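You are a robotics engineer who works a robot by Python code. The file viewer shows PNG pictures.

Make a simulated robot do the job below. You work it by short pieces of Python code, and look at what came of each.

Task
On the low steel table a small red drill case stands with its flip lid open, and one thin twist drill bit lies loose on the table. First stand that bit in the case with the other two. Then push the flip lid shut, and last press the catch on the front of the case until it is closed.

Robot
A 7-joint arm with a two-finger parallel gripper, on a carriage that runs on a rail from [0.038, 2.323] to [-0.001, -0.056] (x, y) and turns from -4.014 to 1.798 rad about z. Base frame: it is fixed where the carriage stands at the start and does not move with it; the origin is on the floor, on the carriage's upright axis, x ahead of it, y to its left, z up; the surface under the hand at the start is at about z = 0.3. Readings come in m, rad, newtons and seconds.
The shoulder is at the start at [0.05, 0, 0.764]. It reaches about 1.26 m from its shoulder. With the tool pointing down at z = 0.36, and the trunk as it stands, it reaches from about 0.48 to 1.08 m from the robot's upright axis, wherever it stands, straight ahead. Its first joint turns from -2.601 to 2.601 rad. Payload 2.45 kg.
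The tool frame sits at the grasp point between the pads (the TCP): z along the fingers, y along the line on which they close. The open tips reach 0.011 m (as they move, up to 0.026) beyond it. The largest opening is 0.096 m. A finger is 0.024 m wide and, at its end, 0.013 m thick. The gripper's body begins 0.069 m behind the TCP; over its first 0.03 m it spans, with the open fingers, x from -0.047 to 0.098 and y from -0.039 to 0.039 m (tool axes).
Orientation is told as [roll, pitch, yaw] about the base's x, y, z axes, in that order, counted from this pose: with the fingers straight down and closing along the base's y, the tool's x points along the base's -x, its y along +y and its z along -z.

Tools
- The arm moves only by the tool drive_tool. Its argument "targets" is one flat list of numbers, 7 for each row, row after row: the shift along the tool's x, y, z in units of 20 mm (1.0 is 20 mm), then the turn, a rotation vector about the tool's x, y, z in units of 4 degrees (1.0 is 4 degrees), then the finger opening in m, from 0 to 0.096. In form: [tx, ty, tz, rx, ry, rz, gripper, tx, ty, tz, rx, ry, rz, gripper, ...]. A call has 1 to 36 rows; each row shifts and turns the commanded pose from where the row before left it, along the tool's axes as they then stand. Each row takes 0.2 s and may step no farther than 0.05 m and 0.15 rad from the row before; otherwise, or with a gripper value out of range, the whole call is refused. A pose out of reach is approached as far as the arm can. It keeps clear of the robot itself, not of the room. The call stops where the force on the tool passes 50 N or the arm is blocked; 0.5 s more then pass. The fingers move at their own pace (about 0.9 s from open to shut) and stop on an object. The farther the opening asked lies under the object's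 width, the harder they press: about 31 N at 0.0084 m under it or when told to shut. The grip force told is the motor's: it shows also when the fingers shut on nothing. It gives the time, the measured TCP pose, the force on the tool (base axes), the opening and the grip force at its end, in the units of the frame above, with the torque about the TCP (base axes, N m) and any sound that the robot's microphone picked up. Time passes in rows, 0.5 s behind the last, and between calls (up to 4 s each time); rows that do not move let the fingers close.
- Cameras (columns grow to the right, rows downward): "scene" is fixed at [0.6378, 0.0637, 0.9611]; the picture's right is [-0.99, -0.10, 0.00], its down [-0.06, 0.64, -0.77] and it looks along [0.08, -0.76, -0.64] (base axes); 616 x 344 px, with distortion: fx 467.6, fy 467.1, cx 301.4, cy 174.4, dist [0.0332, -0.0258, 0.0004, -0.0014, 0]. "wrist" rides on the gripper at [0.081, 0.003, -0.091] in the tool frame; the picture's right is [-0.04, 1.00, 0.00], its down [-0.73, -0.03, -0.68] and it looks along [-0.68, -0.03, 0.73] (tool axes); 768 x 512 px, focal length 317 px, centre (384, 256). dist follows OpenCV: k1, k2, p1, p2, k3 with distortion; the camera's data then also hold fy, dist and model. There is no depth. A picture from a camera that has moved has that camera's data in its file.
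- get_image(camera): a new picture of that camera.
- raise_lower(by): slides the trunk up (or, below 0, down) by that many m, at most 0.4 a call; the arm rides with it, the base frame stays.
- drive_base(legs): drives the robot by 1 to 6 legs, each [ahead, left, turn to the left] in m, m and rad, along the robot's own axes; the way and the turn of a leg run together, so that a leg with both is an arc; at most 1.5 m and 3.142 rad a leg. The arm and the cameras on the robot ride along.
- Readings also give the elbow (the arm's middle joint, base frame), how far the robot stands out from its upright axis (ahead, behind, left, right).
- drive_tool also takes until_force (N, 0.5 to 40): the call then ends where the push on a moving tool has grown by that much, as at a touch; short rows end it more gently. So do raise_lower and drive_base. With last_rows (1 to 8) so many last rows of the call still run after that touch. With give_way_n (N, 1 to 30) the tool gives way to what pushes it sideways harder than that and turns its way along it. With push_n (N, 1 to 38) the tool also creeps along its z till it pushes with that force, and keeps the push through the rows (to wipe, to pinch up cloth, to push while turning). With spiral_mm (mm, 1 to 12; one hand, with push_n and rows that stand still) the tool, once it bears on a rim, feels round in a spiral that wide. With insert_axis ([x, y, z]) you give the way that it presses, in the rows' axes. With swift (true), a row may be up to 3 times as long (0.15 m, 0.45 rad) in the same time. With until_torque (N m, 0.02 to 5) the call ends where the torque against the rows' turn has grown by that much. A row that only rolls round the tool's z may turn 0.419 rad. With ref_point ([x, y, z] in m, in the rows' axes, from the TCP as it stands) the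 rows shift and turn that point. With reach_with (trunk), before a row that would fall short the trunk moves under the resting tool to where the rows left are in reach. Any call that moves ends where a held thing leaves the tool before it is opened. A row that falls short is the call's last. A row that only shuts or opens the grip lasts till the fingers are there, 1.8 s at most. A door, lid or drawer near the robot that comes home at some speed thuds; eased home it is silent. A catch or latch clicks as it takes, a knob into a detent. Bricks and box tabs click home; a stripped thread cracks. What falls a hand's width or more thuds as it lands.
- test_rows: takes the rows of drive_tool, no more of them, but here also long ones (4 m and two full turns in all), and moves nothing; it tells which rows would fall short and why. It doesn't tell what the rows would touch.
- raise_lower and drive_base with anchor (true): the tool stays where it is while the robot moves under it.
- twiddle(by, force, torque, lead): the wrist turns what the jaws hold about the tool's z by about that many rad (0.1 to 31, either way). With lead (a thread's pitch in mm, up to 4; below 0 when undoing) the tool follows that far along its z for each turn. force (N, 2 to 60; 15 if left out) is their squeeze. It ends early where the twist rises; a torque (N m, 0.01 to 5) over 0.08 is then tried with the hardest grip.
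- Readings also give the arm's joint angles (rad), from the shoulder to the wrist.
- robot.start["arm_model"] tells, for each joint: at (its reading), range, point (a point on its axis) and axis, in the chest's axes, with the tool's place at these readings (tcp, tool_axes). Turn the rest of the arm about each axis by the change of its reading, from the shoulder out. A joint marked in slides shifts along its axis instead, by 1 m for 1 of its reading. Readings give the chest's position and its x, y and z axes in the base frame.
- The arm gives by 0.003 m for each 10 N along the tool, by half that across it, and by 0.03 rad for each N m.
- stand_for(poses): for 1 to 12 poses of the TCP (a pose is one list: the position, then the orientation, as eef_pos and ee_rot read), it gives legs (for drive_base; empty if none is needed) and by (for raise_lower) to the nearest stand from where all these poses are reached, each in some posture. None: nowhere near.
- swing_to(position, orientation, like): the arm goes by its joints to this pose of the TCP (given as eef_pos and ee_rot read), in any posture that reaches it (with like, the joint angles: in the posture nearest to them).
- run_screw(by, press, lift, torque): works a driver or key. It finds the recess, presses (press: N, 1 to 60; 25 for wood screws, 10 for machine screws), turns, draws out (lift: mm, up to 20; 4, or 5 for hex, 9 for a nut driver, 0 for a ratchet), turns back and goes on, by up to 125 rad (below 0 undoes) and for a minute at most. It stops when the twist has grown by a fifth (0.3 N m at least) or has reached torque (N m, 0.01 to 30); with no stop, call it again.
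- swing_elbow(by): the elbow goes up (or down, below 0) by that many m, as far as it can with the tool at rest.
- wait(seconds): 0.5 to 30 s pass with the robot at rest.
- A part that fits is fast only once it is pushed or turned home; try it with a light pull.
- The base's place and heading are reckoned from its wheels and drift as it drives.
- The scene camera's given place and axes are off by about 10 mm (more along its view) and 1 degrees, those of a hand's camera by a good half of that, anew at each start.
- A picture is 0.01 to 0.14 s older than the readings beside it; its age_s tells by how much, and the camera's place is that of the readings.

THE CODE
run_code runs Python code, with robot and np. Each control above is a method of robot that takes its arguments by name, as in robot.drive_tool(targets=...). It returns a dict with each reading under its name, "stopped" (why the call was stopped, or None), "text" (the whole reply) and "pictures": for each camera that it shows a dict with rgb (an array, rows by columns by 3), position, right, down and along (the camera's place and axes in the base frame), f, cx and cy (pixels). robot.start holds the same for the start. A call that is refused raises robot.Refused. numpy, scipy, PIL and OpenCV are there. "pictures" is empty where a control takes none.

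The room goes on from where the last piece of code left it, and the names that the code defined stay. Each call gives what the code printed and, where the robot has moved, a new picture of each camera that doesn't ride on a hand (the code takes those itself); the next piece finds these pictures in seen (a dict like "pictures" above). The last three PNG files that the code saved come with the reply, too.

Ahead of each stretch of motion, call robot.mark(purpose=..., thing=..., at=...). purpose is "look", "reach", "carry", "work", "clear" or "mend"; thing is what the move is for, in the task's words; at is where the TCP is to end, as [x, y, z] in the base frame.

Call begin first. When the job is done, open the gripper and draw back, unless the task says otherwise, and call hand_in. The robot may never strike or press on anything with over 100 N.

Request:
begin()

```text
The code runs in /workdir/runs/start0.
clock: 0.0
eef_pos: [0.8305, -0.3807, 0.643]
ee_rot: [0.001, 0.0, 0.002]
ft_force: [-0.2, 0.3, 0.7]
torque: [-0.01, -0.01, 0.0]
opening: 0.096
gripper_force: 0.0
joint angles: [0.456, 1.681, 0.218, 0.197, 0.0, -1.681, -0.456]
elbow: [0.7415, -0.3371, 0.8486]
trunk travel left (down, up): [-0.269, 0.441]
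robot x, y, heading: [-0.0004, -0.0023, -0.002]
stands out: [0.88, 0.218, 2.535, 0.451]
chest position: [-0.0005, 0.0009, 0.7636]
chest axes: [[1.0, 0.0, 0.0], [0.0, 1.0, 0.0], [0.0, 0.0, 1.0]]
at 0 s; pictures: scene
```

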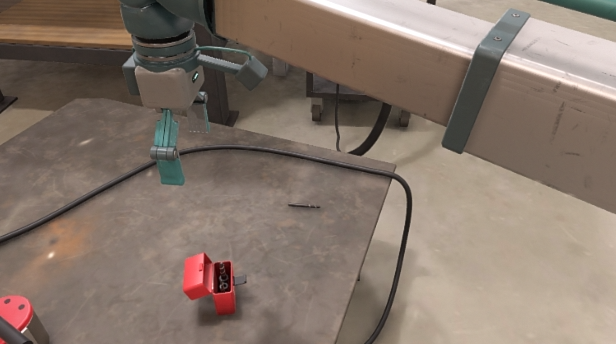

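```python
from PIL import Image
import cv2, json
print(robot.start.keys())
print(robot.start['arm_model'])
r=robot.get_image(camera='scene'); s=r['pictures']['scene']
print({k:v for k,v in s.items() if k!='rgb'})
r=robot.get_image(camera='wrist'); w=r['pictures']['wrist']
print({k:v for k,v in w.items() if k!='rgb'})
print(r['text'])
Image.fromarray(w['rgb']).save('w0.png')
Image.fromarray(s['rgb']).crop((160,230,280,330)).resize((1080,900),Image.BICUBIC).save('s0.png')
Image.fromarray(s['rgb']).resize((1232,688),Image.BICUBIC).save('s1.png')
s0,w0=s,w
```

```text
dict_keys(['stopped', 'text', 'clock', 'eef_pos', 'ee_rot', 'ft_force', 'torque', 'opening', 'gripper_force', 'joint angles', 'elbow', 'trunk travel left (down, up)', 'robot x, y, heading', 'stands out', 'chest position', 'chest axes', 'pictures', 'arm_model'])
{'at': [0.45466, 1.6804, 0.21729, 0.19635, 0.0, -1.6804, -0.45466], 'range': [[-2.56563, 2.56563], [0.66323, 2.40855], [0.0, 0.29671], [0.0, 0.29671], [-2.86234, 2.86234], [-2.00713, 2.00713], [-3.00197, 3.00197]], 'point': [[0.05, 0.0, -0.13], [0.05, 0.0, 0.0], [0.5477, -0.2433, 0.0609], [0.741, -0.3378, 0.0846], [0.741, -0.3378, 0.0846], [0.8303, -0.3814, 0.0955], [0.8302, -0.3814, 0.0305]], 'axis': [[0.0, 0.0, -1.0], [-0.4392, -0.8984, 0.0], [0.893, -0.4365, 0.1093], [0.893, -0.4365, 0.1093], [0.893, -0.4365, 0.1093], [-0.4392, -0.8984, 0.0], [0.0, 0.0, -1.0]], 'slides': [False, False, True, True, False, False, False], 'tcp': [0.8302, -0.3814, -0.1211], 'tool_axes': [[-1.0, 0.0, 0.0], [0.0, 1.0, 0.0], [0.0, 0.0, -1.0]]}
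{'position': array([0.6378, 0.0637, 0.9611]), 'right': array([-0.995 , -0.0995,  0.    ]), 'down': array([-0.0638,  0.6383, -0.7671]), 'along': array([ 0.0763, -0.7633, -0.6415]), 'f': 467.6, 'cx': 301.4, 'cy': 174.4, 'fy': 467.1, 'dist': array([ 0.0332, -0.0258,  0.0004, -0.0014,  0.    ]), 'model': 'radial', 'age_s': 0.135}
{'position': array([ 0.7499, -0.3782,  0.7346]), 'right': array([ 4.060e-02,  9.992e-01, -5.000e-04]), 'down': array([ 0.7334, -0.0294,  0.6792]), 'along': array([ 0.6786, -0.028 , -0.734 ]), 'f': 316.8, 'cx': 384.0, 'cy': 256.0, 'age_s': 0.131}
taken
at 0 s; pictures: w0.png, s0.png, s1.png
```

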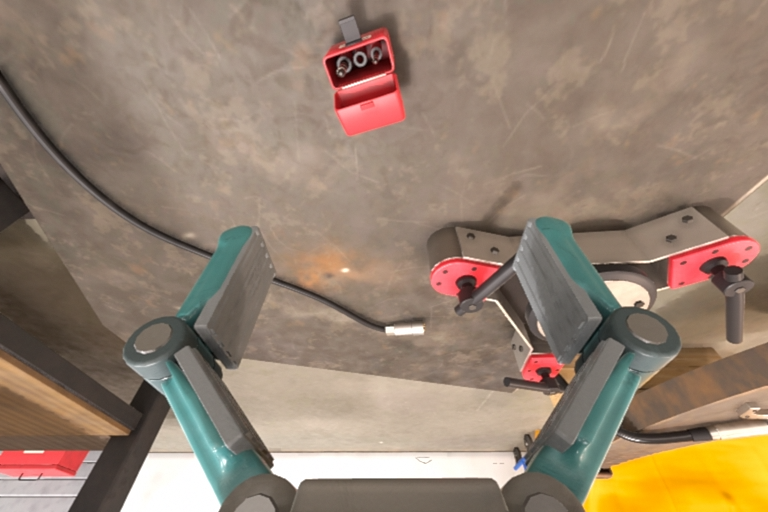

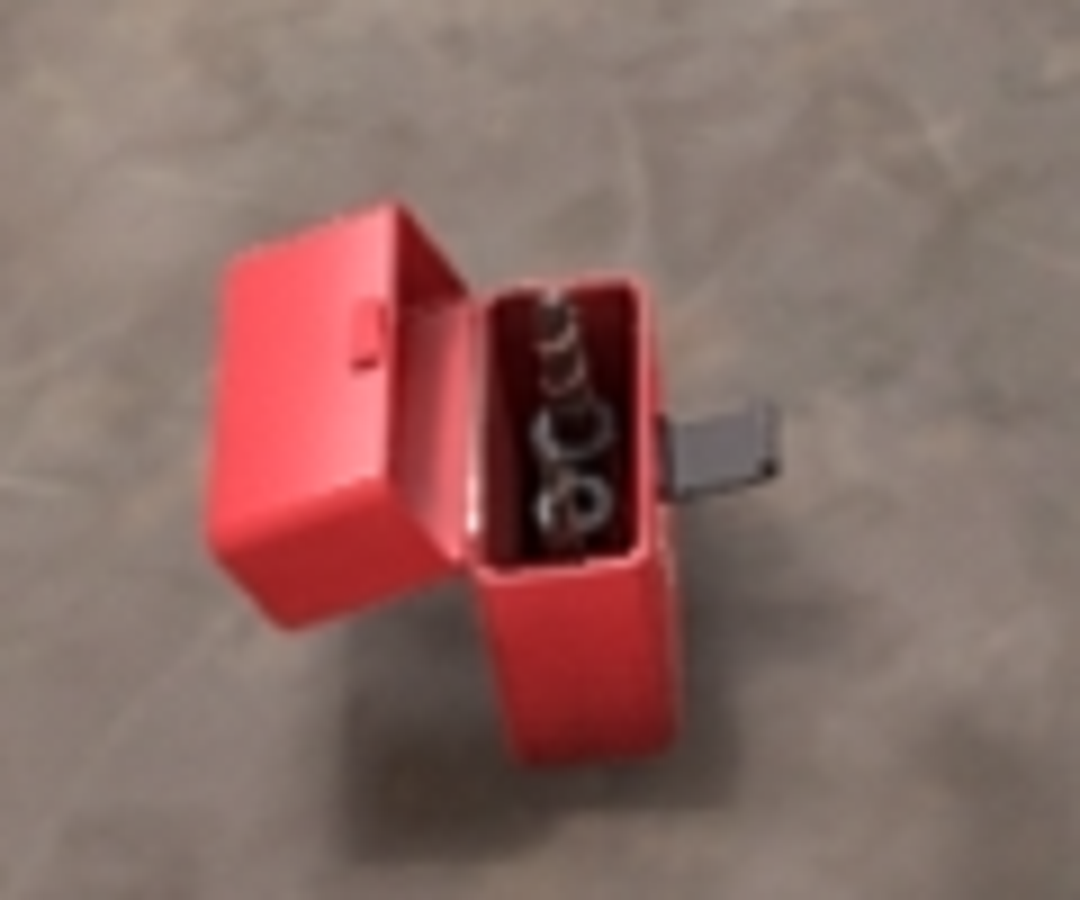

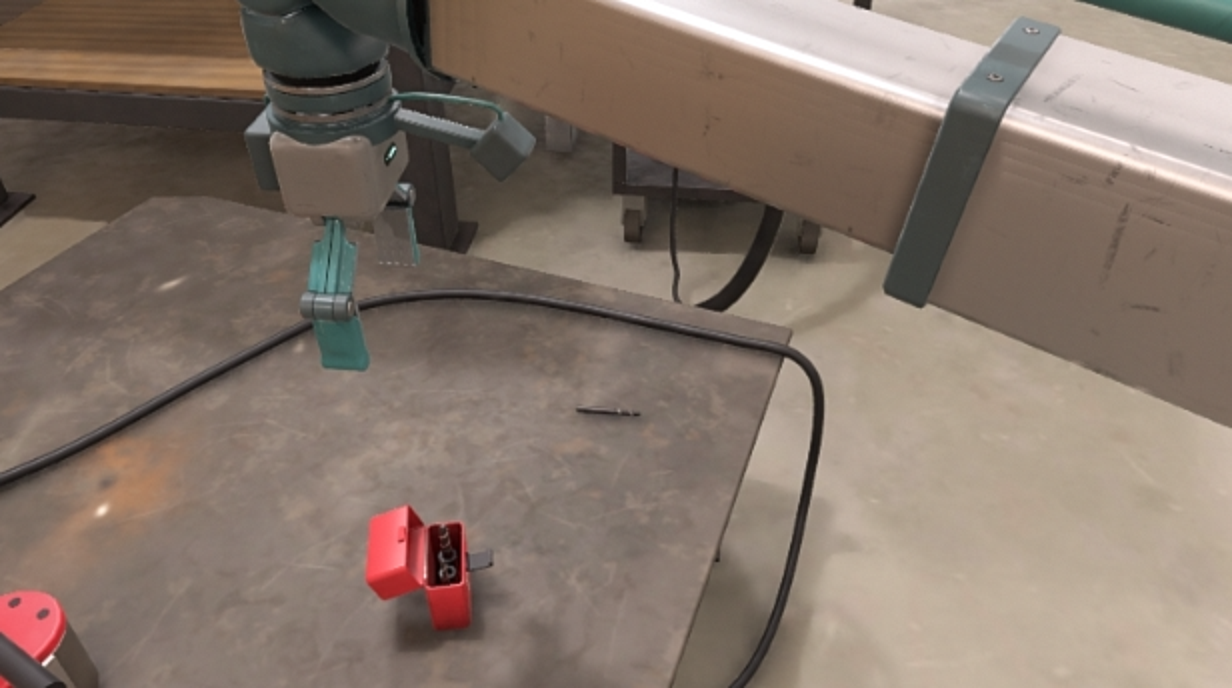

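```python
def crop(p,box,sc,name):
    im=Image.fromarray(p['rgb']).crop(box).resize(((box[2]-box[0])*sc,(box[3]-box[1])*sc),Image.BICUBIC); im.save(name)
def ray(p,u,v):
    if 'dist' in p:
        K=np.array([[p['f'],0,p['cx']],[0,p['fy'],p['cy']],[0,0,1]])
        x,y=cv2.undistortPoints(np.array([[[u,v]]],float),K,p['dist'])[0,0]
    else:
        x,y=(u-p['cx'])/p['f'],(v-p['cy'])/p['f']
    d=p['along']+x*p['right']+y*p['down']
    return np.array(p['position']),d/np.linalg.norm(d)
def onz(p,u,v,z):
    o,d=ray(p,u,v); return o+d*(z-o[2])/d[2]
def tri(*obs):
    A=np.zeros((3,3));b=np.zeros(3);R=[]
    for p,u,v in obs:
        o,d=ray(p,u,v);M=np.eye(3)-np.outer(d,d);A+=M;b+=M@o;R.append((o,M))
    X=np.linalg.solve(A,b)
    return X.round(4),[round(float(np.linalg.norm(M@(X-o))),4) for o,M in R]
def proj(p,X):
    X=np.atleast_2d(X)-p['position']
    c=np.stack([X@p['right'],X@p['down'],X@p['along']],1)
    if 'dist' in p:
        K=np.array([[p['f'],0,p['cx']],[0,p['fy'],p['cy']],[0,0,1]])
        return cv2.projectPoints(c,np.zeros(3),np.zeros(3),K,p['dist'])[0][:,0]
    return c[:,:2]/c[:,2:]*p['f']+[p['cx'],p['cy']]
def avg(cam,n=8):
    ps=[robot.get_image(camera=cam)['pictures'][cam] for _ in range(n)]
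    p=dict(ps[-1]); p['rgb']=np.mean([q['rgb'] for q in ps],0).round().astype(np.uint8); return p
s0=avg('scene'); w0=avg('wrist')
crop(s0,(280,192,330,220),22,'a.png')
crop(w0,(310,5,420,145),8,'b.png')
crop(s0,(175,245,255,325),12,'c.png')
print(onz(s0,288,204.5,.303),onz(s0,320,207,.303))
print(onz(s0,225,314,.3))
```

```text
[ 0.73370607 -0.62146593  0.303     ] [ 0.66835231 -0.62061983  0.303     ]
[ 0.80429677 -0.35980493  0.3       ]
at 0 s; pictures: a.png, b.png, c.png
```

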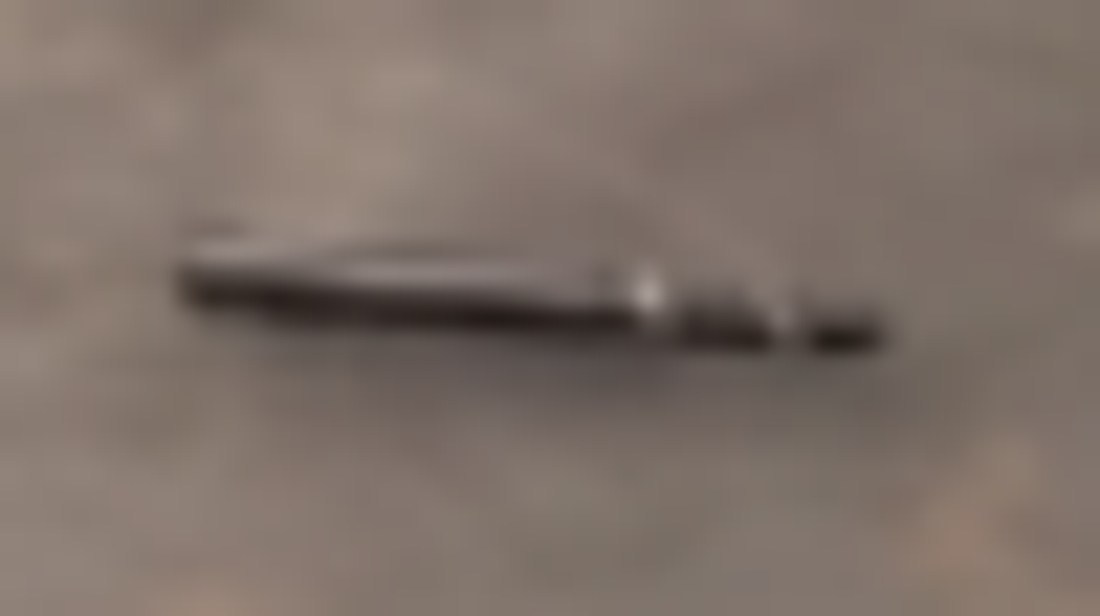

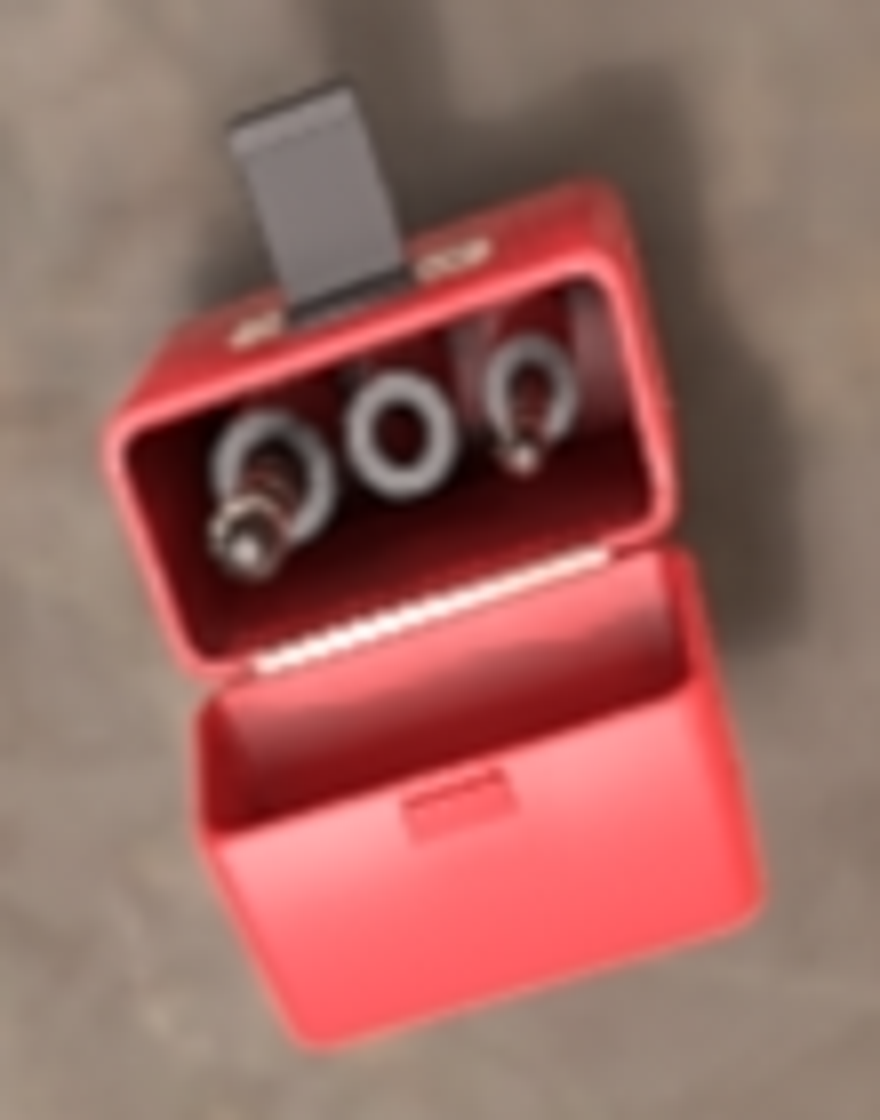

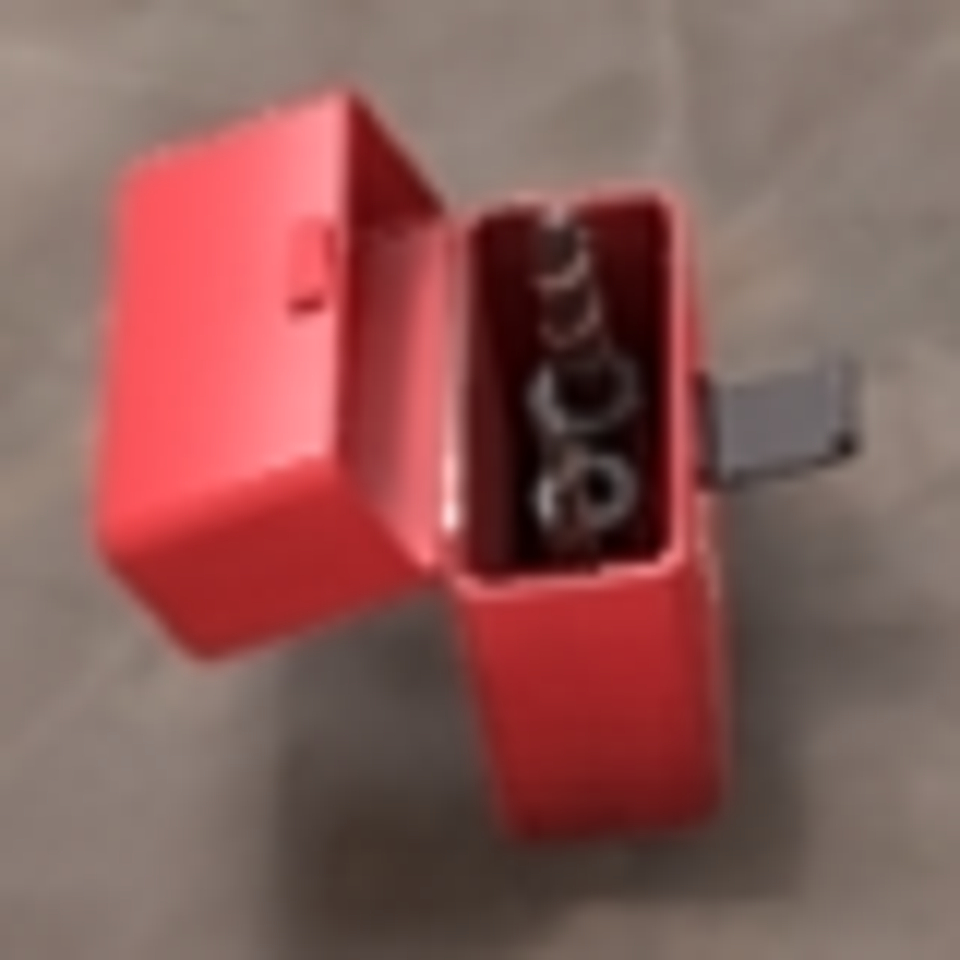

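```python
W=lambda x,y:(w0,310+x/8,5+y/8)
S=lambda x,y:(s0,175+x/12,245+y/12)
pts={'f-':((100,430),(685,185)),'f+':((615,245),(690,575)),'b+':((685,535),(455,600)),'b-':((185,690),(455,210)),
'mid':((402,435),(583,398)),'small':((530,390),(585,492)),'bigtip':((245,550),(555,212)),'smalltip':((520,457),(568,440)),
'catch-':((228,128),(852,355)),'catch+':((348,84),(855,435)),'lidf-':((205,840),(350,88)),'lidf+':((710,685),(335,455)),'lidt-':((305,1055),(120,170)),'lidt+':((768,915),(95,545)),'hinge+':((608,552),(450,528)),'cb+':((410,275),(715,485))}
for k,(a,b) in pts.items(): print(k,tri(W(*a),S(*b)))
print(tri(W(600,178),S(725,825)))
```

```text
f- (array([ 0.8184, -0.4516,  0.3225]), [0.0077, 0.0077])
f+ (array([ 0.7998, -0.3787,  0.3313]), [0.0065, 0.0065])
b+ (array([ 0.8311, -0.3699,  0.3352]), [0.0084, 0.0084])
b- (array([ 0.8511, -0.444 ,  0.3235]), [0.0085, 0.0085])
mid (array([ 0.8213, -0.4087,  0.3281]), [0.0061, 0.0061])
small (array([ 0.8162, -0.3906,  0.3316]), [0.0059, 0.0059])
bigtip (array([ 0.8303, -0.4306,  0.341 ]), [0.0074, 0.0074])
smalltip (array([ 0.8201, -0.3922,  0.341 ]), [0.008, 0.008])
catch- (array([ 0.7882, -0.4301,  0.3133]), [0.0056, 0.0056])
catch+ (array([ 0.784 , -0.4131,  0.3177]), [0.0054, 0.0054])
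lidf- (array([ 0.8612, -0.4386,  0.3564]), [0.0091, 0.0091])
lidf+ (array([ 0.8416, -0.3675,  0.3687]), [0.008, 0.008])
lidt- (array([ 0.8935, -0.4283,  0.3493]), [0.0107, 0.0107])
lidt+ (array([ 0.8734, -0.3588,  0.359 ]), [0.0094, 0.0094])
hinge+ (array([ 0.8335, -0.3806,  0.3358]), [0.0076, 0.0076])
cb+ (array([ 0.8045, -0.4072,  0.3122]), [0.0068, 0.0068])
(array([ 0.8005, -0.3805,  0.2702]), [0.006, 0.006])
at 0 s; pictures: none, as the robot has not moved
```

```python
from scipy.spatial.transform import Rotation as Rot, Slerp
R0=np.diag([-1.,1,-1])
def Rof(rpy): return Rot.from_euler('xyz',rpy).as_matrix()@R0
def rpyof(R): return Rot.from_matrix(R@R0).as_euler('xyz')
def ortho(p,z,x0,x1,y0,y1,res):
    xs=np.arange(x0,x1,res); ys=np.arange(y1,y0,-res)
    X,Y=np.meshgrid(xs,ys); P=np.stack([X.ravel(),Y.ravel(),np.full(X.size,z)],1)
    uv=(proj(p,P)-.5).astype(np.float32)
    uv[(P-p['position'])@p['along']<0.01]=-10
    return cv2.remap(p['rgb'],uv[:,0].reshape(X.shape),uv[:,1].reshape(X.shape),cv2.INTER_CUBIC)
a=ortho(s0,.3,.5,1.4,-1.0,-.15,.0012); b=ortho(w0,.3,.5,1.4,-1.0,-.15,.0012)
Image.fromarray(np.hstack([a,b])).save('a.png')
print(onz(s0,51,255.5,.3),onz(w0,345.5,270.5,.3))
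print(onz(s0,84,143.5,.3),onz(w0,189,235,.3))
P=np.array(robot.start['eef_pos'])
for dx in(-.012,.012):
  for dy in (-.048,.048,.061): print(dx,dy,proj(s0,P+[dx,dy,-.011]),proj(w0,P+[dx,dy,-.011]))
crop(s0,(115,40,275,195),6,'b.png')
crop(w0,(110,200,690,512),2,'c.png')
```

```text
[ 1.14451074 -0.44993973  0.3       ] [ 1.18720939 -0.47143062  0.3       ]
[ 1.24121243 -0.78567583  0.3       ] [ 1.08754648 -0.7359911   0.3       ]
-0.012 -0.048 [[199.29565273 117.2193857 ]] [[261.61436562 210.02494352]]
-0.012 0.048 [[176.56240259 163.66821327]] [[510.8921212  201.58520562]]
-0.012 0.061 [[172.97734333 170.97356181]] [[545.50543283 200.41331093]]
0.012 -0.048 [[180.93652152 116.16806184]] [[278.10833796 255.34538344]]
0.012 0.048 [[155.6939939  162.34457563]] [[498.0486166  248.79991794]]
0.012 0.061 [[151.71421625 169.60508952]] [[528.49808355 247.89373587]]
at 0 s; pictures: a.png, b.png, c.png
```

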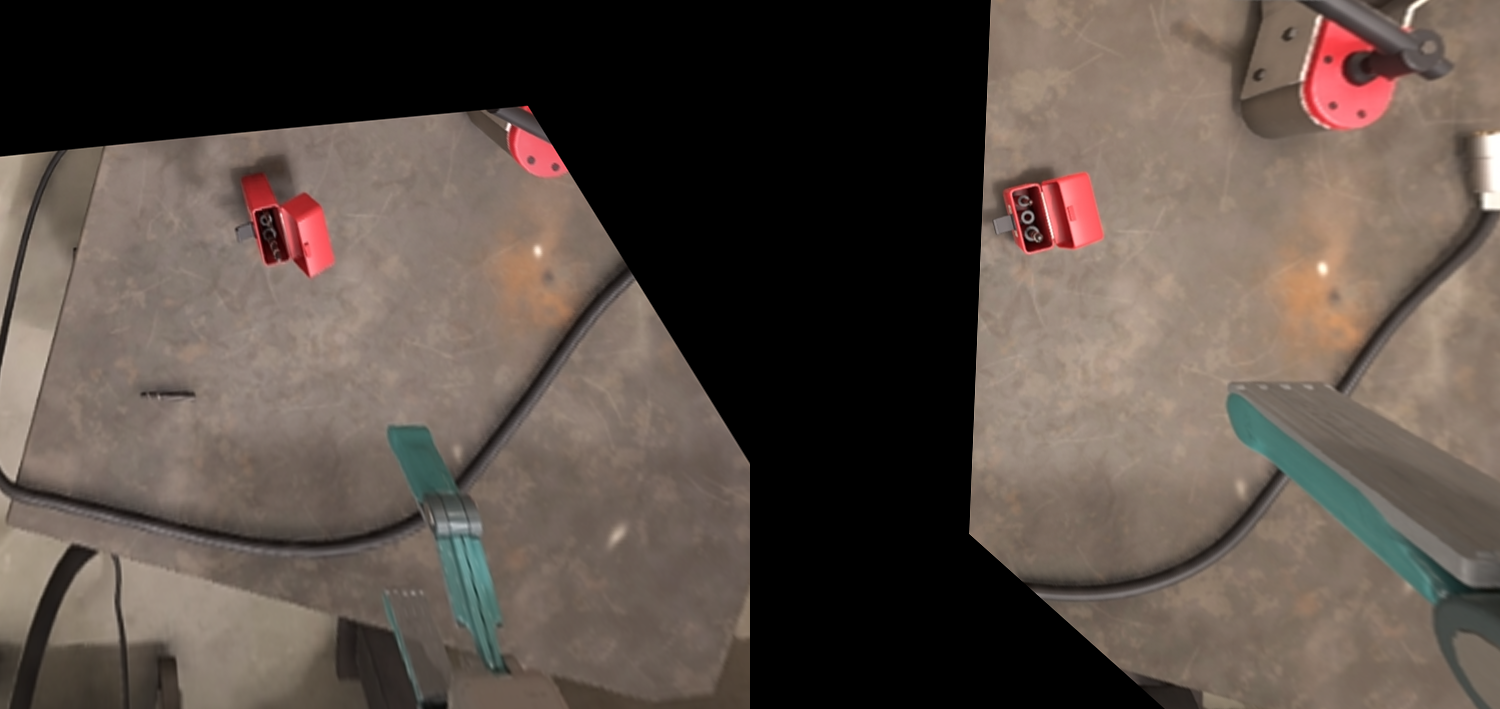

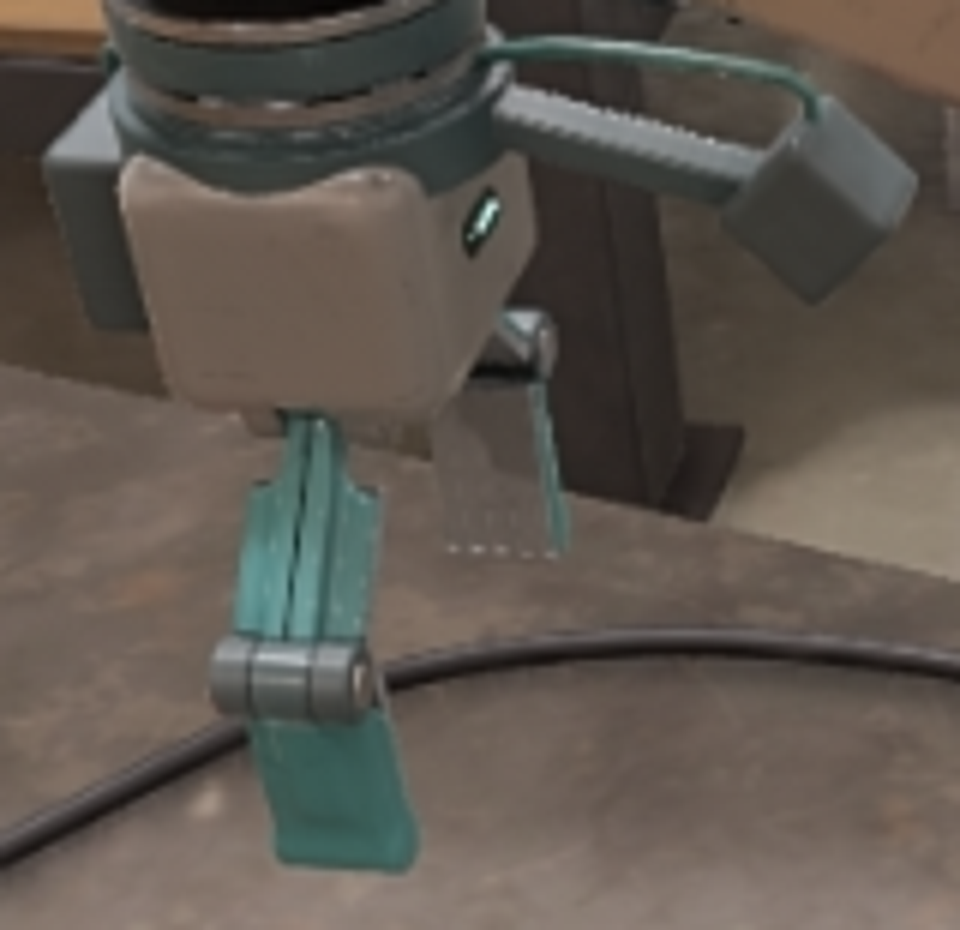

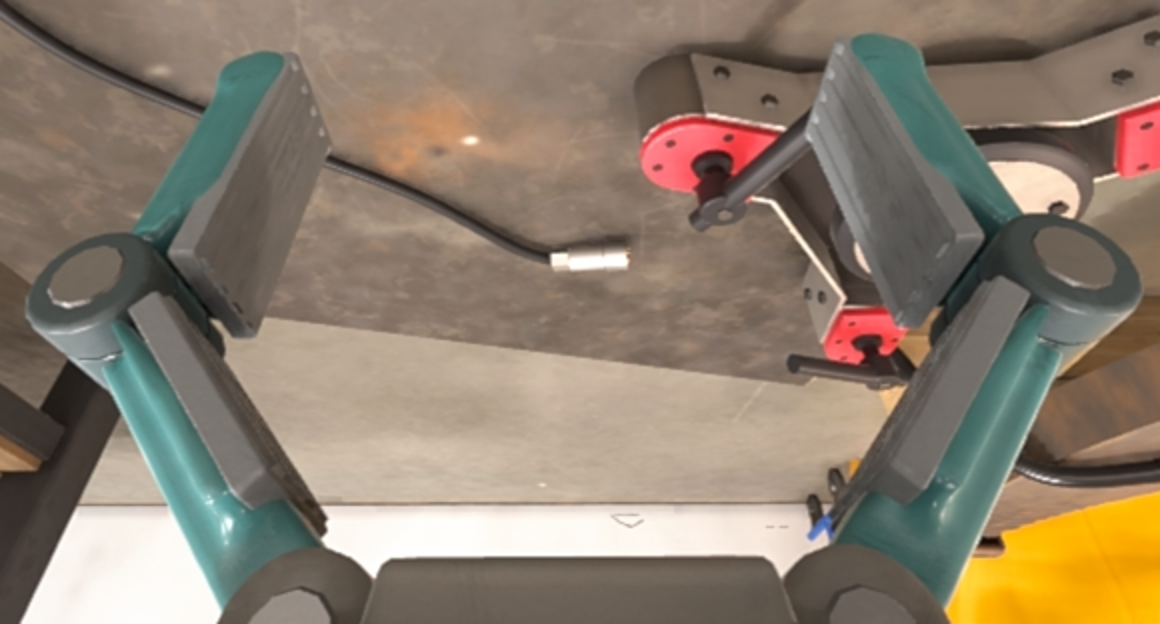

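```python
from scipy.optimize import least_squares
def hp(img,s1=1.0,s2=8):
    g=cv2.cvtColor(img,cv2.COLOR_RGB2GRAY).astype(np.float32)
    return cv2.GaussianBlur(g,(0,0),s1)-cv2.GaussianBlur(g,(0,0),s2)
def tablemask(img):
    f=img.astype(float); g=f.mean(2)+1
    return (g>70)&(g<235)&((f[...,0]-f[...,1])/g<0.33)&((f[...,0]-f[...,1])/g>0.02)
def match(pa,pb,z,box,res,half=20,srch=40,step=25,thr=.6,s1=1.0):
    x0,x1,y0,y1=box
    A=ortho(pa,z,*box,res);B=ortho(pb,z,*box,res)
    a,b=hp(A,s1),hp(B,s1); k=np.ones((9,9),np.uint8)
    ma,mb=cv2.erode(tablemask(A).astype(np.uint8),k),cv2.erode(tablemask(B).astype(np.uint8),k)
    out=[];m=half+srch
    for i in range(m,a.shape[0]-m-1,step):
        for j in range(m,a.shape[1]-m-1,step):
            if ma[i-half:i+half+1,j-half:j+half+1].mean()<.999: continue
            c=cv2.matchTemplate(b[i-m:i+m+1,j-m:j+m+1],a[i-half:i+half+1,j-half:j+half+1],cv2.TM_CCOEFF_NORMED)
            _,mx,_,(u,v)=cv2.minMaxLoc(c)
            if mx<thr or min(u,v)==0 or max(u,v)==2*srch: continue
            ii,jj=i+v-srch,j+u-srch
            if mb[ii-half:ii+half+1,jj-half:jj+half+1].mean()<.999: continue
            du=.5*(c[v,u-1]-c[v,u+1])/(c[v,u-1]-2*mx+c[v,u+1]); dv=.5*(c[v-1,u]-c[v+1,u])/(c[v-1,u]-2*mx+c[v+1,u])
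            Xa=[x0+j*res,y1-i*res,z];Xb=[x0+(jj+du)*res,y1-(ii+dv)*res,z]
            out.append([*proj(pa,Xa)[0],*proj(pb,Xb)[0],*Xa[:2],*Xb[:2],mx])
    out=np.array(out)
    if len(out)>8:
        H,inl=cv2.findHomography(out[:,4:6]/res,out[:,6:8]/res,cv2.RANSAC,1.5); print(len(out),inl.sum()); out=out[inl.ravel()>0]
    return out
m_sw0=match(w0,s0,.3,(.65,1.35,-.95,-.2),.0012,half=18,srch=45,step=15,thr=.55)
print(m_sw0[::10,4:].round(3))
crop(w0,(215,215,295,295),12,'a.png');crop(w0,(500,205,580,285),12,'b.png')
```

```text
337 302
[[ 0.942 -0.348  0.919 -0.335  0.799]
 [ 0.978 -0.366  0.952 -0.351  0.893]
 [ 0.996 -0.384  0.968 -0.368  0.938]
 [ 0.996 -0.402  0.968 -0.385  0.929]
 [ 0.978 -0.42   0.951 -0.401  0.954]
 [ 1.158 -0.42   1.118 -0.402  0.843]
 [ 1.086 -0.438  1.051 -0.419  0.748]
 [ 1.068 -0.456  1.034 -0.435  0.882]
 [ 1.068 -0.474  1.033 -0.451  0.862]
 [ 1.068 -0.492  1.032 -0.468  0.859]
 [ 1.068 -0.51   1.033 -0.485  0.846]
 [ 1.014 -0.528  0.983 -0.501  0.919]
 [ 0.888 -0.546  0.864 -0.517  0.941]
 [ 1.068 -0.546  1.032 -0.518  0.842]
 [ 0.924 -0.564  0.898 -0.534  0.944]
 [ 1.104 -0.564  1.066 -0.534  0.844]
 [ 0.924 -0.582  0.898 -0.55   0.943]
 [ 1.104 -0.582  1.065 -0.551  0.662]
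 [ 0.942 -0.6    0.914 -0.567  0.936]
 [ 0.888 -0.618  0.863 -0.583  0.936]
 [ 0.816 -0.636  0.796 -0.599  0.908]
 [ 0.996 -0.636  0.964 -0.601  0.935]
 [ 0.906 -0.654  0.88  -0.617  0.9  ]
 [ 0.852 -0.672  0.829 -0.633  0.928]
 [ 0.87  -0.69   0.846 -0.65   0.9  ]
 [ 0.87  -0.708  0.845 -0.666  0.869]
 [ 0.87  -0.726  0.845 -0.682  0.888]
 [ 0.888 -0.744  0.861 -0.699  0.832]
 [ 0.906 -0.762  0.878 -0.715  0.864]
 [ 0.924 -0.78   0.894 -0.733  0.895]
 [ 0.942 -0.798  0.911 -0.749  0.799]]
at 0 s; pictures: a.png, b.png
```

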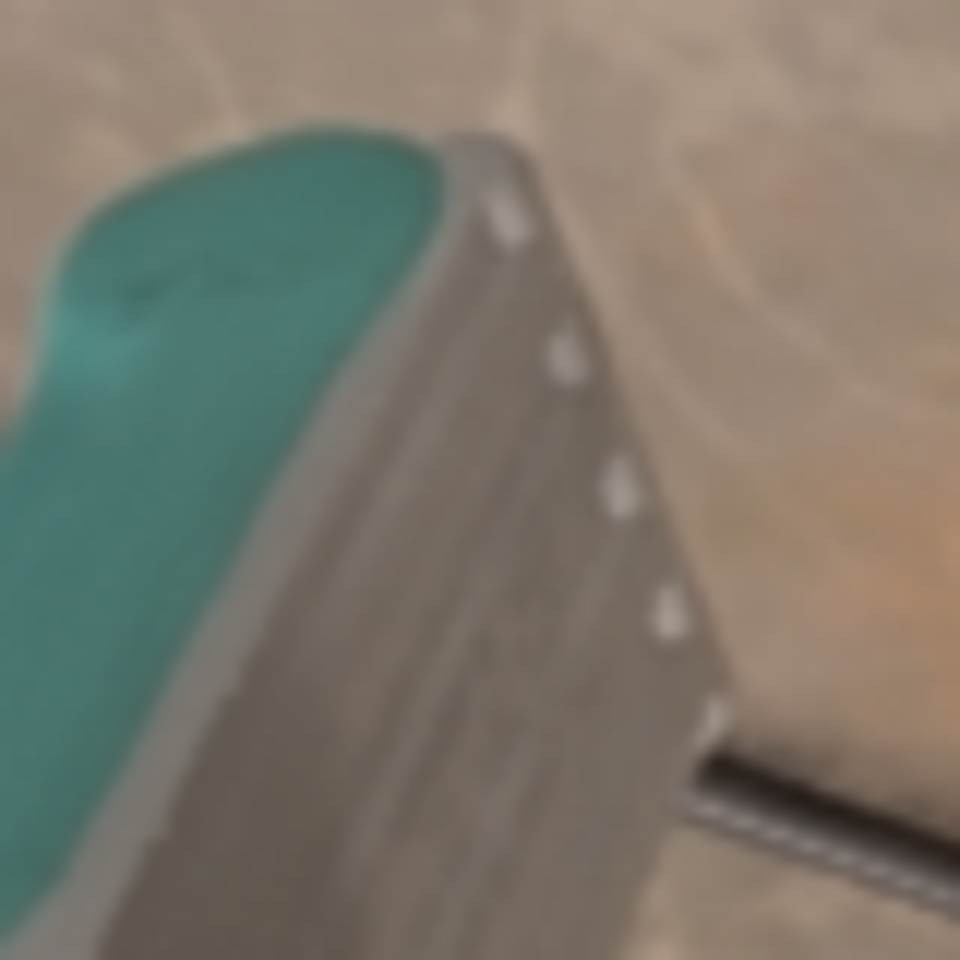

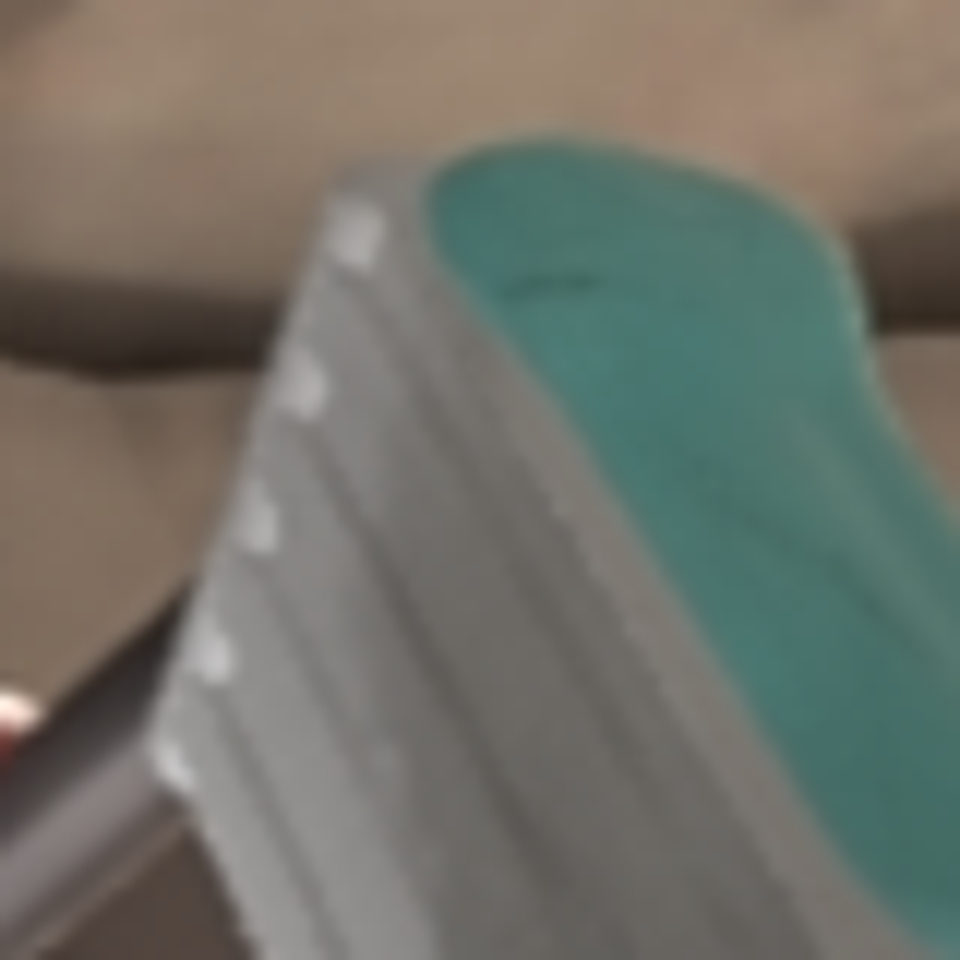

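```python
st=robot.start
Pn=np.array(st['eef_pos']);Rn=Rof(st['ee_rot'])
Cw0=Rn.T@np.stack([w0['right'],w0['down'],w0['along']],1); cw0=Rn.T@(w0['position']-Pn)
Cw0=Rot.from_matrix(Cw0).as_matrix()
Cs0=Rot.from_matrix(np.stack([s0['right'],s0['down'],s0['along']],1)).as_matrix(); cs0=s0['position'].copy()
print(cw0,Cw0)
def mk(p,c,C):
    q=dict(p);q['position']=c;q['right'],q['down'],q['along']=C.T;return q
def rays(p,uv):
    uv=np.atleast_2d(np.array(uv,float))
    if 'dist' in p:
        K=np.array([[p['f'],0,p['cx']],[0,p['fy'],p['cy']],[0,0,1]])
        xy=cv2.undistortPoints(np.ascontiguousarray(uv[:,None]),K,p['dist'])[:,0]
    else: xy=(uv-[p['cx'],p['cy']])/p['f']
    return p['along']+xy[:,:1]*p['right']+xy[:,1:]*p['down']
def onzs(p,uv,z):
    d=rays(p,uv);return p['position']+d*((z-p['position'][2])/d[:,2])[:,None]
rv=lambda v:Rot.from_rotvec(v).as_matrix()
dL=np.array([(508,220),(566,357),(620,490),(668,615),(712,725)])/12+[215,215]
dR=np.array([(357,232),(303,386),(257,522),(212,655),(172,768)])/12+[500,205]
dS=np.array([(553,555),(528,553),(503,552),(478,550),(452,549)])/6+[115,40]
def f(x):
    sc=mk(s0,cs0+x[:3],rv(x[3:6])@Cs0); cw=cw0+x[6:9];Cw=rv(x[9:12])@Cw0
    wc=mk(w0,Pn+Rn@cw,Rn@Cw); z=x[12]; s,zd,yd=x[13:16]
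    r=[(proj(sc,onzs(wc,m_sw0[:,:2],z))-m_sw0[:,2:4]).ravel()/.6]
    k=np.array([2,1,0,-1,-2.])
    L=np.stack([k*s,-yd+0*k,zd+0*k],1);R_=L*[1,-1,1]
    r+=[(proj(wc,Pn+L@Rn.T)-dL).ravel()/.5,(proj(wc,Pn+R_@Rn.T)-dR).ravel()/.5,(proj(sc,Pn+L@Rn.T)-dS).ravel()/.7]
    r+=[Cs0.T@x[:3]/[.01,.01,.02],x[3:6]/.015,x[6:9]/.006,x[9:12]/.009,[(z-.3)/.005,(s-.0052)/.0005,(zd-.009)/.002,(yd-.048)/.001]]
    return np.concatenate(r)
x=np.r_[np.zeros(12),.3,.0052,.009,.048]
o=least_squares(f,x,x_scale=.01);x=o.x
print(x.round(4),np.sqrt(np.diag(np.linalg.inv(o.jac.T@o.jac))).round(4),o.fun[:600].std(),o.fun[-46:].round(1))
sc=mk(s0,cs0+x[:3],rv(x[3:6])@Cs0); cw=cw0+x[6:9];Cw=rv(x[9:12])@Cw0; wc=mk(w0,Pn+Rn@cw,Rn@Cw)
print(onzs(sc,[(280+180/22,192+265/22),(280+885/22,192+325/22)],x[12]+.0025))
W=lambda x,y:(wc,310+x/8,5+y/8)
S=lambda x,y:(sc,175+x/12,245+y/12)
for k,(a,b) in pts.items(): print(k,tri(W(*a),S(*b)))
xcal0=x.copy()
```

```text
[ 0.08059484  0.00275279 -0.09159729] [[-0.04259545 -0.73332745 -0.67853996]
 [ 0.99909121 -0.03021705 -0.03006123]
 [ 0.00154125 -0.67920379  0.73394812]]
[-1.200e-03  5.700e-03  1.730e-02 -1.660e-02 -9.400e-03  1.060e-02
  3.000e-04 -1.700e-03  1.140e-02  4.800e-03 -5.900e-03  1.900e-03
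  3.007e-01  5.600e-03  8.200e-03  4.820e-02] [0.0027 0.0053 0.0047 0.0019 0.0026 0.0024 0.0011 0.0004 0.0023 0.0024
 0.0026 0.0025 0.0041 0.0001 0.0018 0.0007] 0.32187961509628826 [-0.  -0.3 -0.2  0.2 -0.3 -0.1  0.1 -0.5  0.6  0.5 -0.6  0.7  0.1 -0.4
  0.1 -0.1  0.3 -0.8  0.1  0.6 -0.2 -0.1 -0.2 -0.  -0.1 -0.1 -0.   0.
  0.3 -0.   0.1 -1.  -0.8 -1.1 -0.6  0.7  0.  -0.3  1.9  0.5 -0.7  0.2
  0.1  0.7 -0.4  0.2]
[[ 0.75067883 -0.65871937  0.30324885]
 [ 0.68206556 -0.65715941  0.30324885]]
f- (array([ 0.8183, -0.4458,  0.3606]), [0.0006, 0.0006])
f+ (array([ 0.8026, -0.3813,  0.3585]), [0.0003, 0.0003])
b+ (array([ 0.833 , -0.3736,  0.3595]), [0.0007, 0.0007])
b- (array([ 0.8498, -0.4401,  0.358 ]), [0.0002, 0.0002])
mid (array([ 0.8224, -0.4083,  0.3591]), [0.0011, 0.0011])
small (array([ 0.818 , -0.3921,  0.3601]), [0.0011, 0.0011])
bigtip (array([ 0.83  , -0.4276,  0.3745]), [0.0004, 0.0004])
smalltip (array([ 0.8215, -0.3937,  0.3689]), [0.0007, 0.0007])
catch- (array([ 0.7906, -0.427 ,  0.3494]), [0.0001, 0.0001])
catch+ (array([ 0.7869, -0.4121,  0.351 ]), [0.0, 0.0])
lidf- (array([ 0.8593, -0.4353,  0.388 ]), [0.0005, 0.0005])
lidf+ (array([ 0.843 , -0.3713,  0.3913]), [0.0004, 0.0004])
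lidt- (array([ 0.8919, -0.4276,  0.3761]), [0.0002, 0.0002])
lidt+ (array([ 0.8747, -0.3636,  0.3786]), [0.0002, 0.0002])
hinge+ (array([ 0.835 , -0.3833,  0.3616]), [0.0003, 0.0003])
cb+ (array([ 0.8066, -0.4071,  0.3439]), [0.0004, 0.0004])
at 0 s; pictures: none, as the robot has not moved
```

```python
class ST: pass
T=ST(); T.P=np.array([.8303,-.3811,.6428]); T.R=R0.copy(); T.g=.096; T.last=robot.start
def poses_to_rows(poses,P=None,R=None):
    P=T.P if P is None else P; R=T.R if R is None else R; rows=[]
    for p,r,g in poses:
        rows+= [*(R.T@(p-P)/.02),*(np.degrees(Rot.from_matrix(R.T@r).as_rotvec())/4),float(g)]
        P,R=p,r
    return [float(v) for v in rows]
def line(P1,R1=None,g=None,n=None,vmax=.035,wmax=.11,frm=None,ease=True):
    P,R,g0=frm if frm else (T.P,T.R,T.g)
    P1=np.array(P1,float);R1=R if R1 is None else R1;g=g0 if g is None else g
    w=Rot.from_matrix(R.T@R1).as_rotvec()
    if n is None: n=max(2,int(np.ceil(1.5*max(np.linalg.norm(P1-P)/vmax,np.linalg.norm(w)/wmax))))
    t=np.arange(1,n+1)/n
    s=t*t*(3-2*t) if ease else t
    return [(P+(P1-P)*k,R@rv(w*k),g) for k in s]
def show(r):
    print({k:r[k] for k in ['stopped','clock','eef_pos','ee_rot','ft_force','torque','opening','gripper_force','joint angles','chest position'] if k in r})
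def go(poses,**kw):
    r=robot.drive_tool(targets=poses_to_rows(poses),**kw); T.last=r
    T.P,T.R,T.g=poses[-1]
    print(r['text']); print('cmd',T.P.round(4),rpyof(T.R).round(4))
    if r['stopped']: T.P=np.array(r['eef_pos']);T.R=Rof(r['ee_rot'])
    return r
views=[dict(w=w0,s=s0,P=Pn,R=Rn,Pc=T.P.copy(),Rc=T.R.copy(),r=robot.start)]
def snap():
    v=dict(w=avg('wrist'),s=avg('scene'),P=np.array(T.last['eef_pos']),R=Rof(T.last['ee_rot']),Pc=T.P.copy(),Rc=T.R.copy(),r=T.last); views.append(v); print('view',len(views)-1); return v
def wcam(v): return mk(v['w'],v['P']+v['R']@cw,v['R']@Cw)
def scam(v): q=dict(sc);q['rgb']=v['s']['rgb'];return q
robot.mark(purpose='reach',thing='loose drill bit',at=[.688,-.657,.328])
r=go(line([.688,-.657,.375],Rof([0,0,-.022]),.024))
v=snap();Image.fromarray(v['w']['rgb']).resize((1536,1024),Image.BICUBIC).save('a.png')
print({k:x for k,x in v['w'].items() if k!='rgb'}, v['P']+v['R']@cw0)
```

```text
clock: 4.2
eef_pos: [0.6871, -0.6569, 0.375]
ee_rot: [0.0, -0.002, -0.022]
ft_force: [-0.1, -1.1, 0.1]
torque: [-0.01, 0.02, -0.02]
opening: 0.0241
gripper_force: 0.1
joint angles: [0.801, 1.384, 0.246, 0.227, 0.002, -1.384, -0.778]
elbow: [0.6195, -0.5866, 0.609]
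joints allow a turn about the tool's z of: [3.665, -2.094]
trunk travel left (down, up): [-0.269, 0.441]
robot x, y, heading: [-0.0004, -0.0023, -0.002]
stands out: [0.74, 0.218, 2.535, 0.71]
chest position: [-0.0005, 0.0009, 0.7636]
chest axes: [[1.0, 0.0, 0.0], [0.0, 1.0, 0.0], [0.0, 0.0, 1.0]]
cmd [ 0.688 -0.657  0.375] [ 0.     0.    -0.022]
view 1
{'position': array([ 0.6065, -0.6509,  0.4644]), 'right': array([ 6.150e-02,  9.981e-01, -1.000e-04]), 'down': array([ 0.733 , -0.0452,  0.6787]), 'along': array([ 0.6774, -0.0419, -0.7344]), 'f': 316.8, 'cx': 384.0, 'cy': 256.0, 'age_s': 0.138} [ 0.60640223 -0.6523709   0.46643592]
at 4 s; pictures: scene, a.png
```

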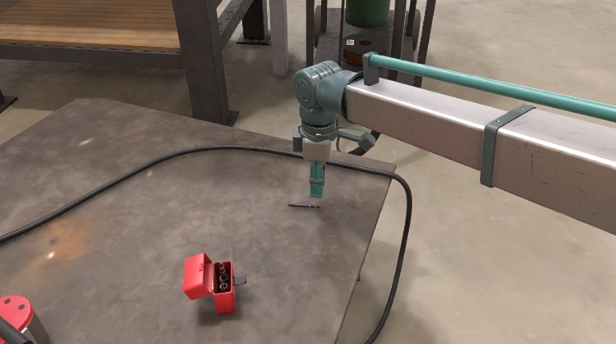

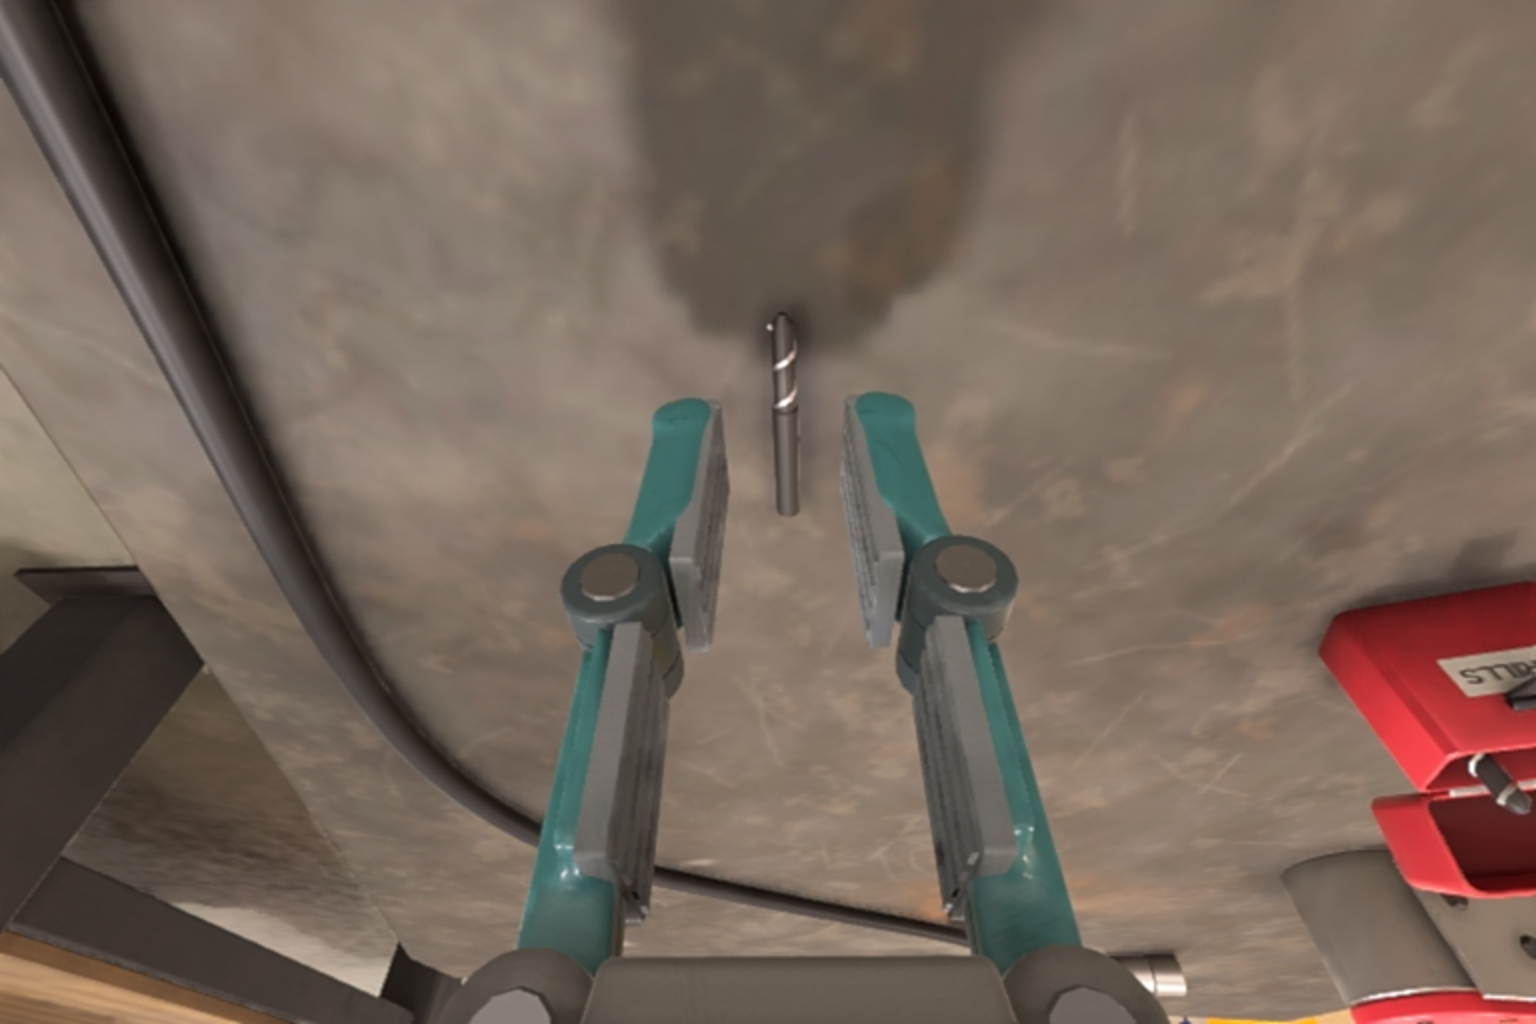

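```python
v=views[1]
m_sw1=match(wcam(v),sc,.3007,(.6,1.05,-.85,-.38),.001,half=18,srch=10,step=14,thr=.6,s1=1.5)
m_w01=match(wcam(views[0]),wcam(v),.3007,(.76,1.1,-.85,-.38),.001,half=18,srch=10,step=14,thr=.6,s1=1.2)
M=[(0,'s',m_sw0[:,:4],.6),(1,'s',m_sw1[:,:4],.6),(0,1,m_w01[:,:4],.6)]
EXTRA=[]
def cams(x):
    C={'s':mk(s0,cs0+x[:3],rv(x[3:6])@Cs0)}; cw=cw0+x[6:9];Cw=rv(x[9:12])@Cw0; TP={}
    for i,v in enumerate(views):
        d=x[16+6*i:22+6*i]
        P=(v['P']+v['Pc'])/2+d[:3];R=rv(d[3:])@v['R'];TP[i]=(P,R)
        C[i]=mk(v['w'],P+R@cw,R@Cw)
    return C,TP,cw,Cw
def fb(x):
    C,TP,_,_=cams(x); z=x[12]; s,zd,yd=x[13:16]; r=[]
    for a,b,m,sg in M: r.append((proj(C[b],onzs(C[a],m[:,:2],z))-m[:,2:4]).ravel()/sg)
    k=np.array([2,1,0,-1,-2.]);L=np.stack([k*s,-yd+0*k,zd+0*k],1);R_=L*[1,-1,1];P,R=TP[0]
    r+=[(proj(C[0],P+L@R.T)-dL).ravel()/.5,(proj(C[0],P+R_@R.T)-dR).ravel()/.5,(proj(C['s'],P+L@R.T)-dS).ravel()/.7]
    for e in EXTRA: r.append(e(C,TP))
    r+=[Cs0.T@x[:3]/[.01,.01,.02],x[3:6]/.015,x[6:9]/.007,x[9:12]/.009,[(z-.3)/.005,(s-.0054)/.0005,(zd-.009)/.002,(yd-.048)/.001]]
    r.append((x[16:].reshape(-1,6)/[.0006,.0006,.0006,.002,.002,.002]).ravel())
    return np.concatenate(r)
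def BA():
    global xcal,C,TP,cw,Cw,sc,ZT
    x=np.r_[xcal,np.zeros(16+6*len(views)-len(xcal))]
    o=least_squares(fb,x,x_scale=.01,loss='soft_l1');xcal=o.x
    np.set_printoptions(suppress=True,linewidth=150)
    print(xcal[:16].round(4));print(np.sqrt(np.diag(np.linalg.inv(o.jac.T@o.jac)))[:16].round(4));print(xcal[16:].reshape(-1,6).round(4))
    C,TP,cw,Cw=cams(xcal);sc=C['s'];ZT=xcal[12]
    for a,b,m,sg in M: print(a,b,len(m),(proj(C[b],onzs(C[a],m[:,:2],ZT))-m[:,2:4]).std().round(2))
xcal=xcal0.copy();BA()
crop(v['w'],(320,145,470,275),8,'a.png')
crop(v['s'],(280,160,340,215),16,'b.png')
```

```text
147 126
90 72
[-0.0016  0.0071  0.0171 -0.0171 -0.0101  0.0091 -0.     -0.0017  0.0119  0.0047 -0.0045  0.0024  0.2989  0.0055  0.0086  0.0481]
[0.0017 0.0017 0.0024 0.0011 0.0013 0.0023 0.0008 0.0004 0.002  0.0021 0.002  0.0022 0.0021 0.0001 0.0019 0.0005]
[[-0.0002  0.0001 -0.     -0.0014 -0.0016 -0.0015]
 [ 0.0002 -0.0001  0.      0.0026  0.0012  0.0002]]
0 s 302 0.19
1 s 126 0.19
0 1 72 0.4
at 4 s; pictures: a.png, b.png
```

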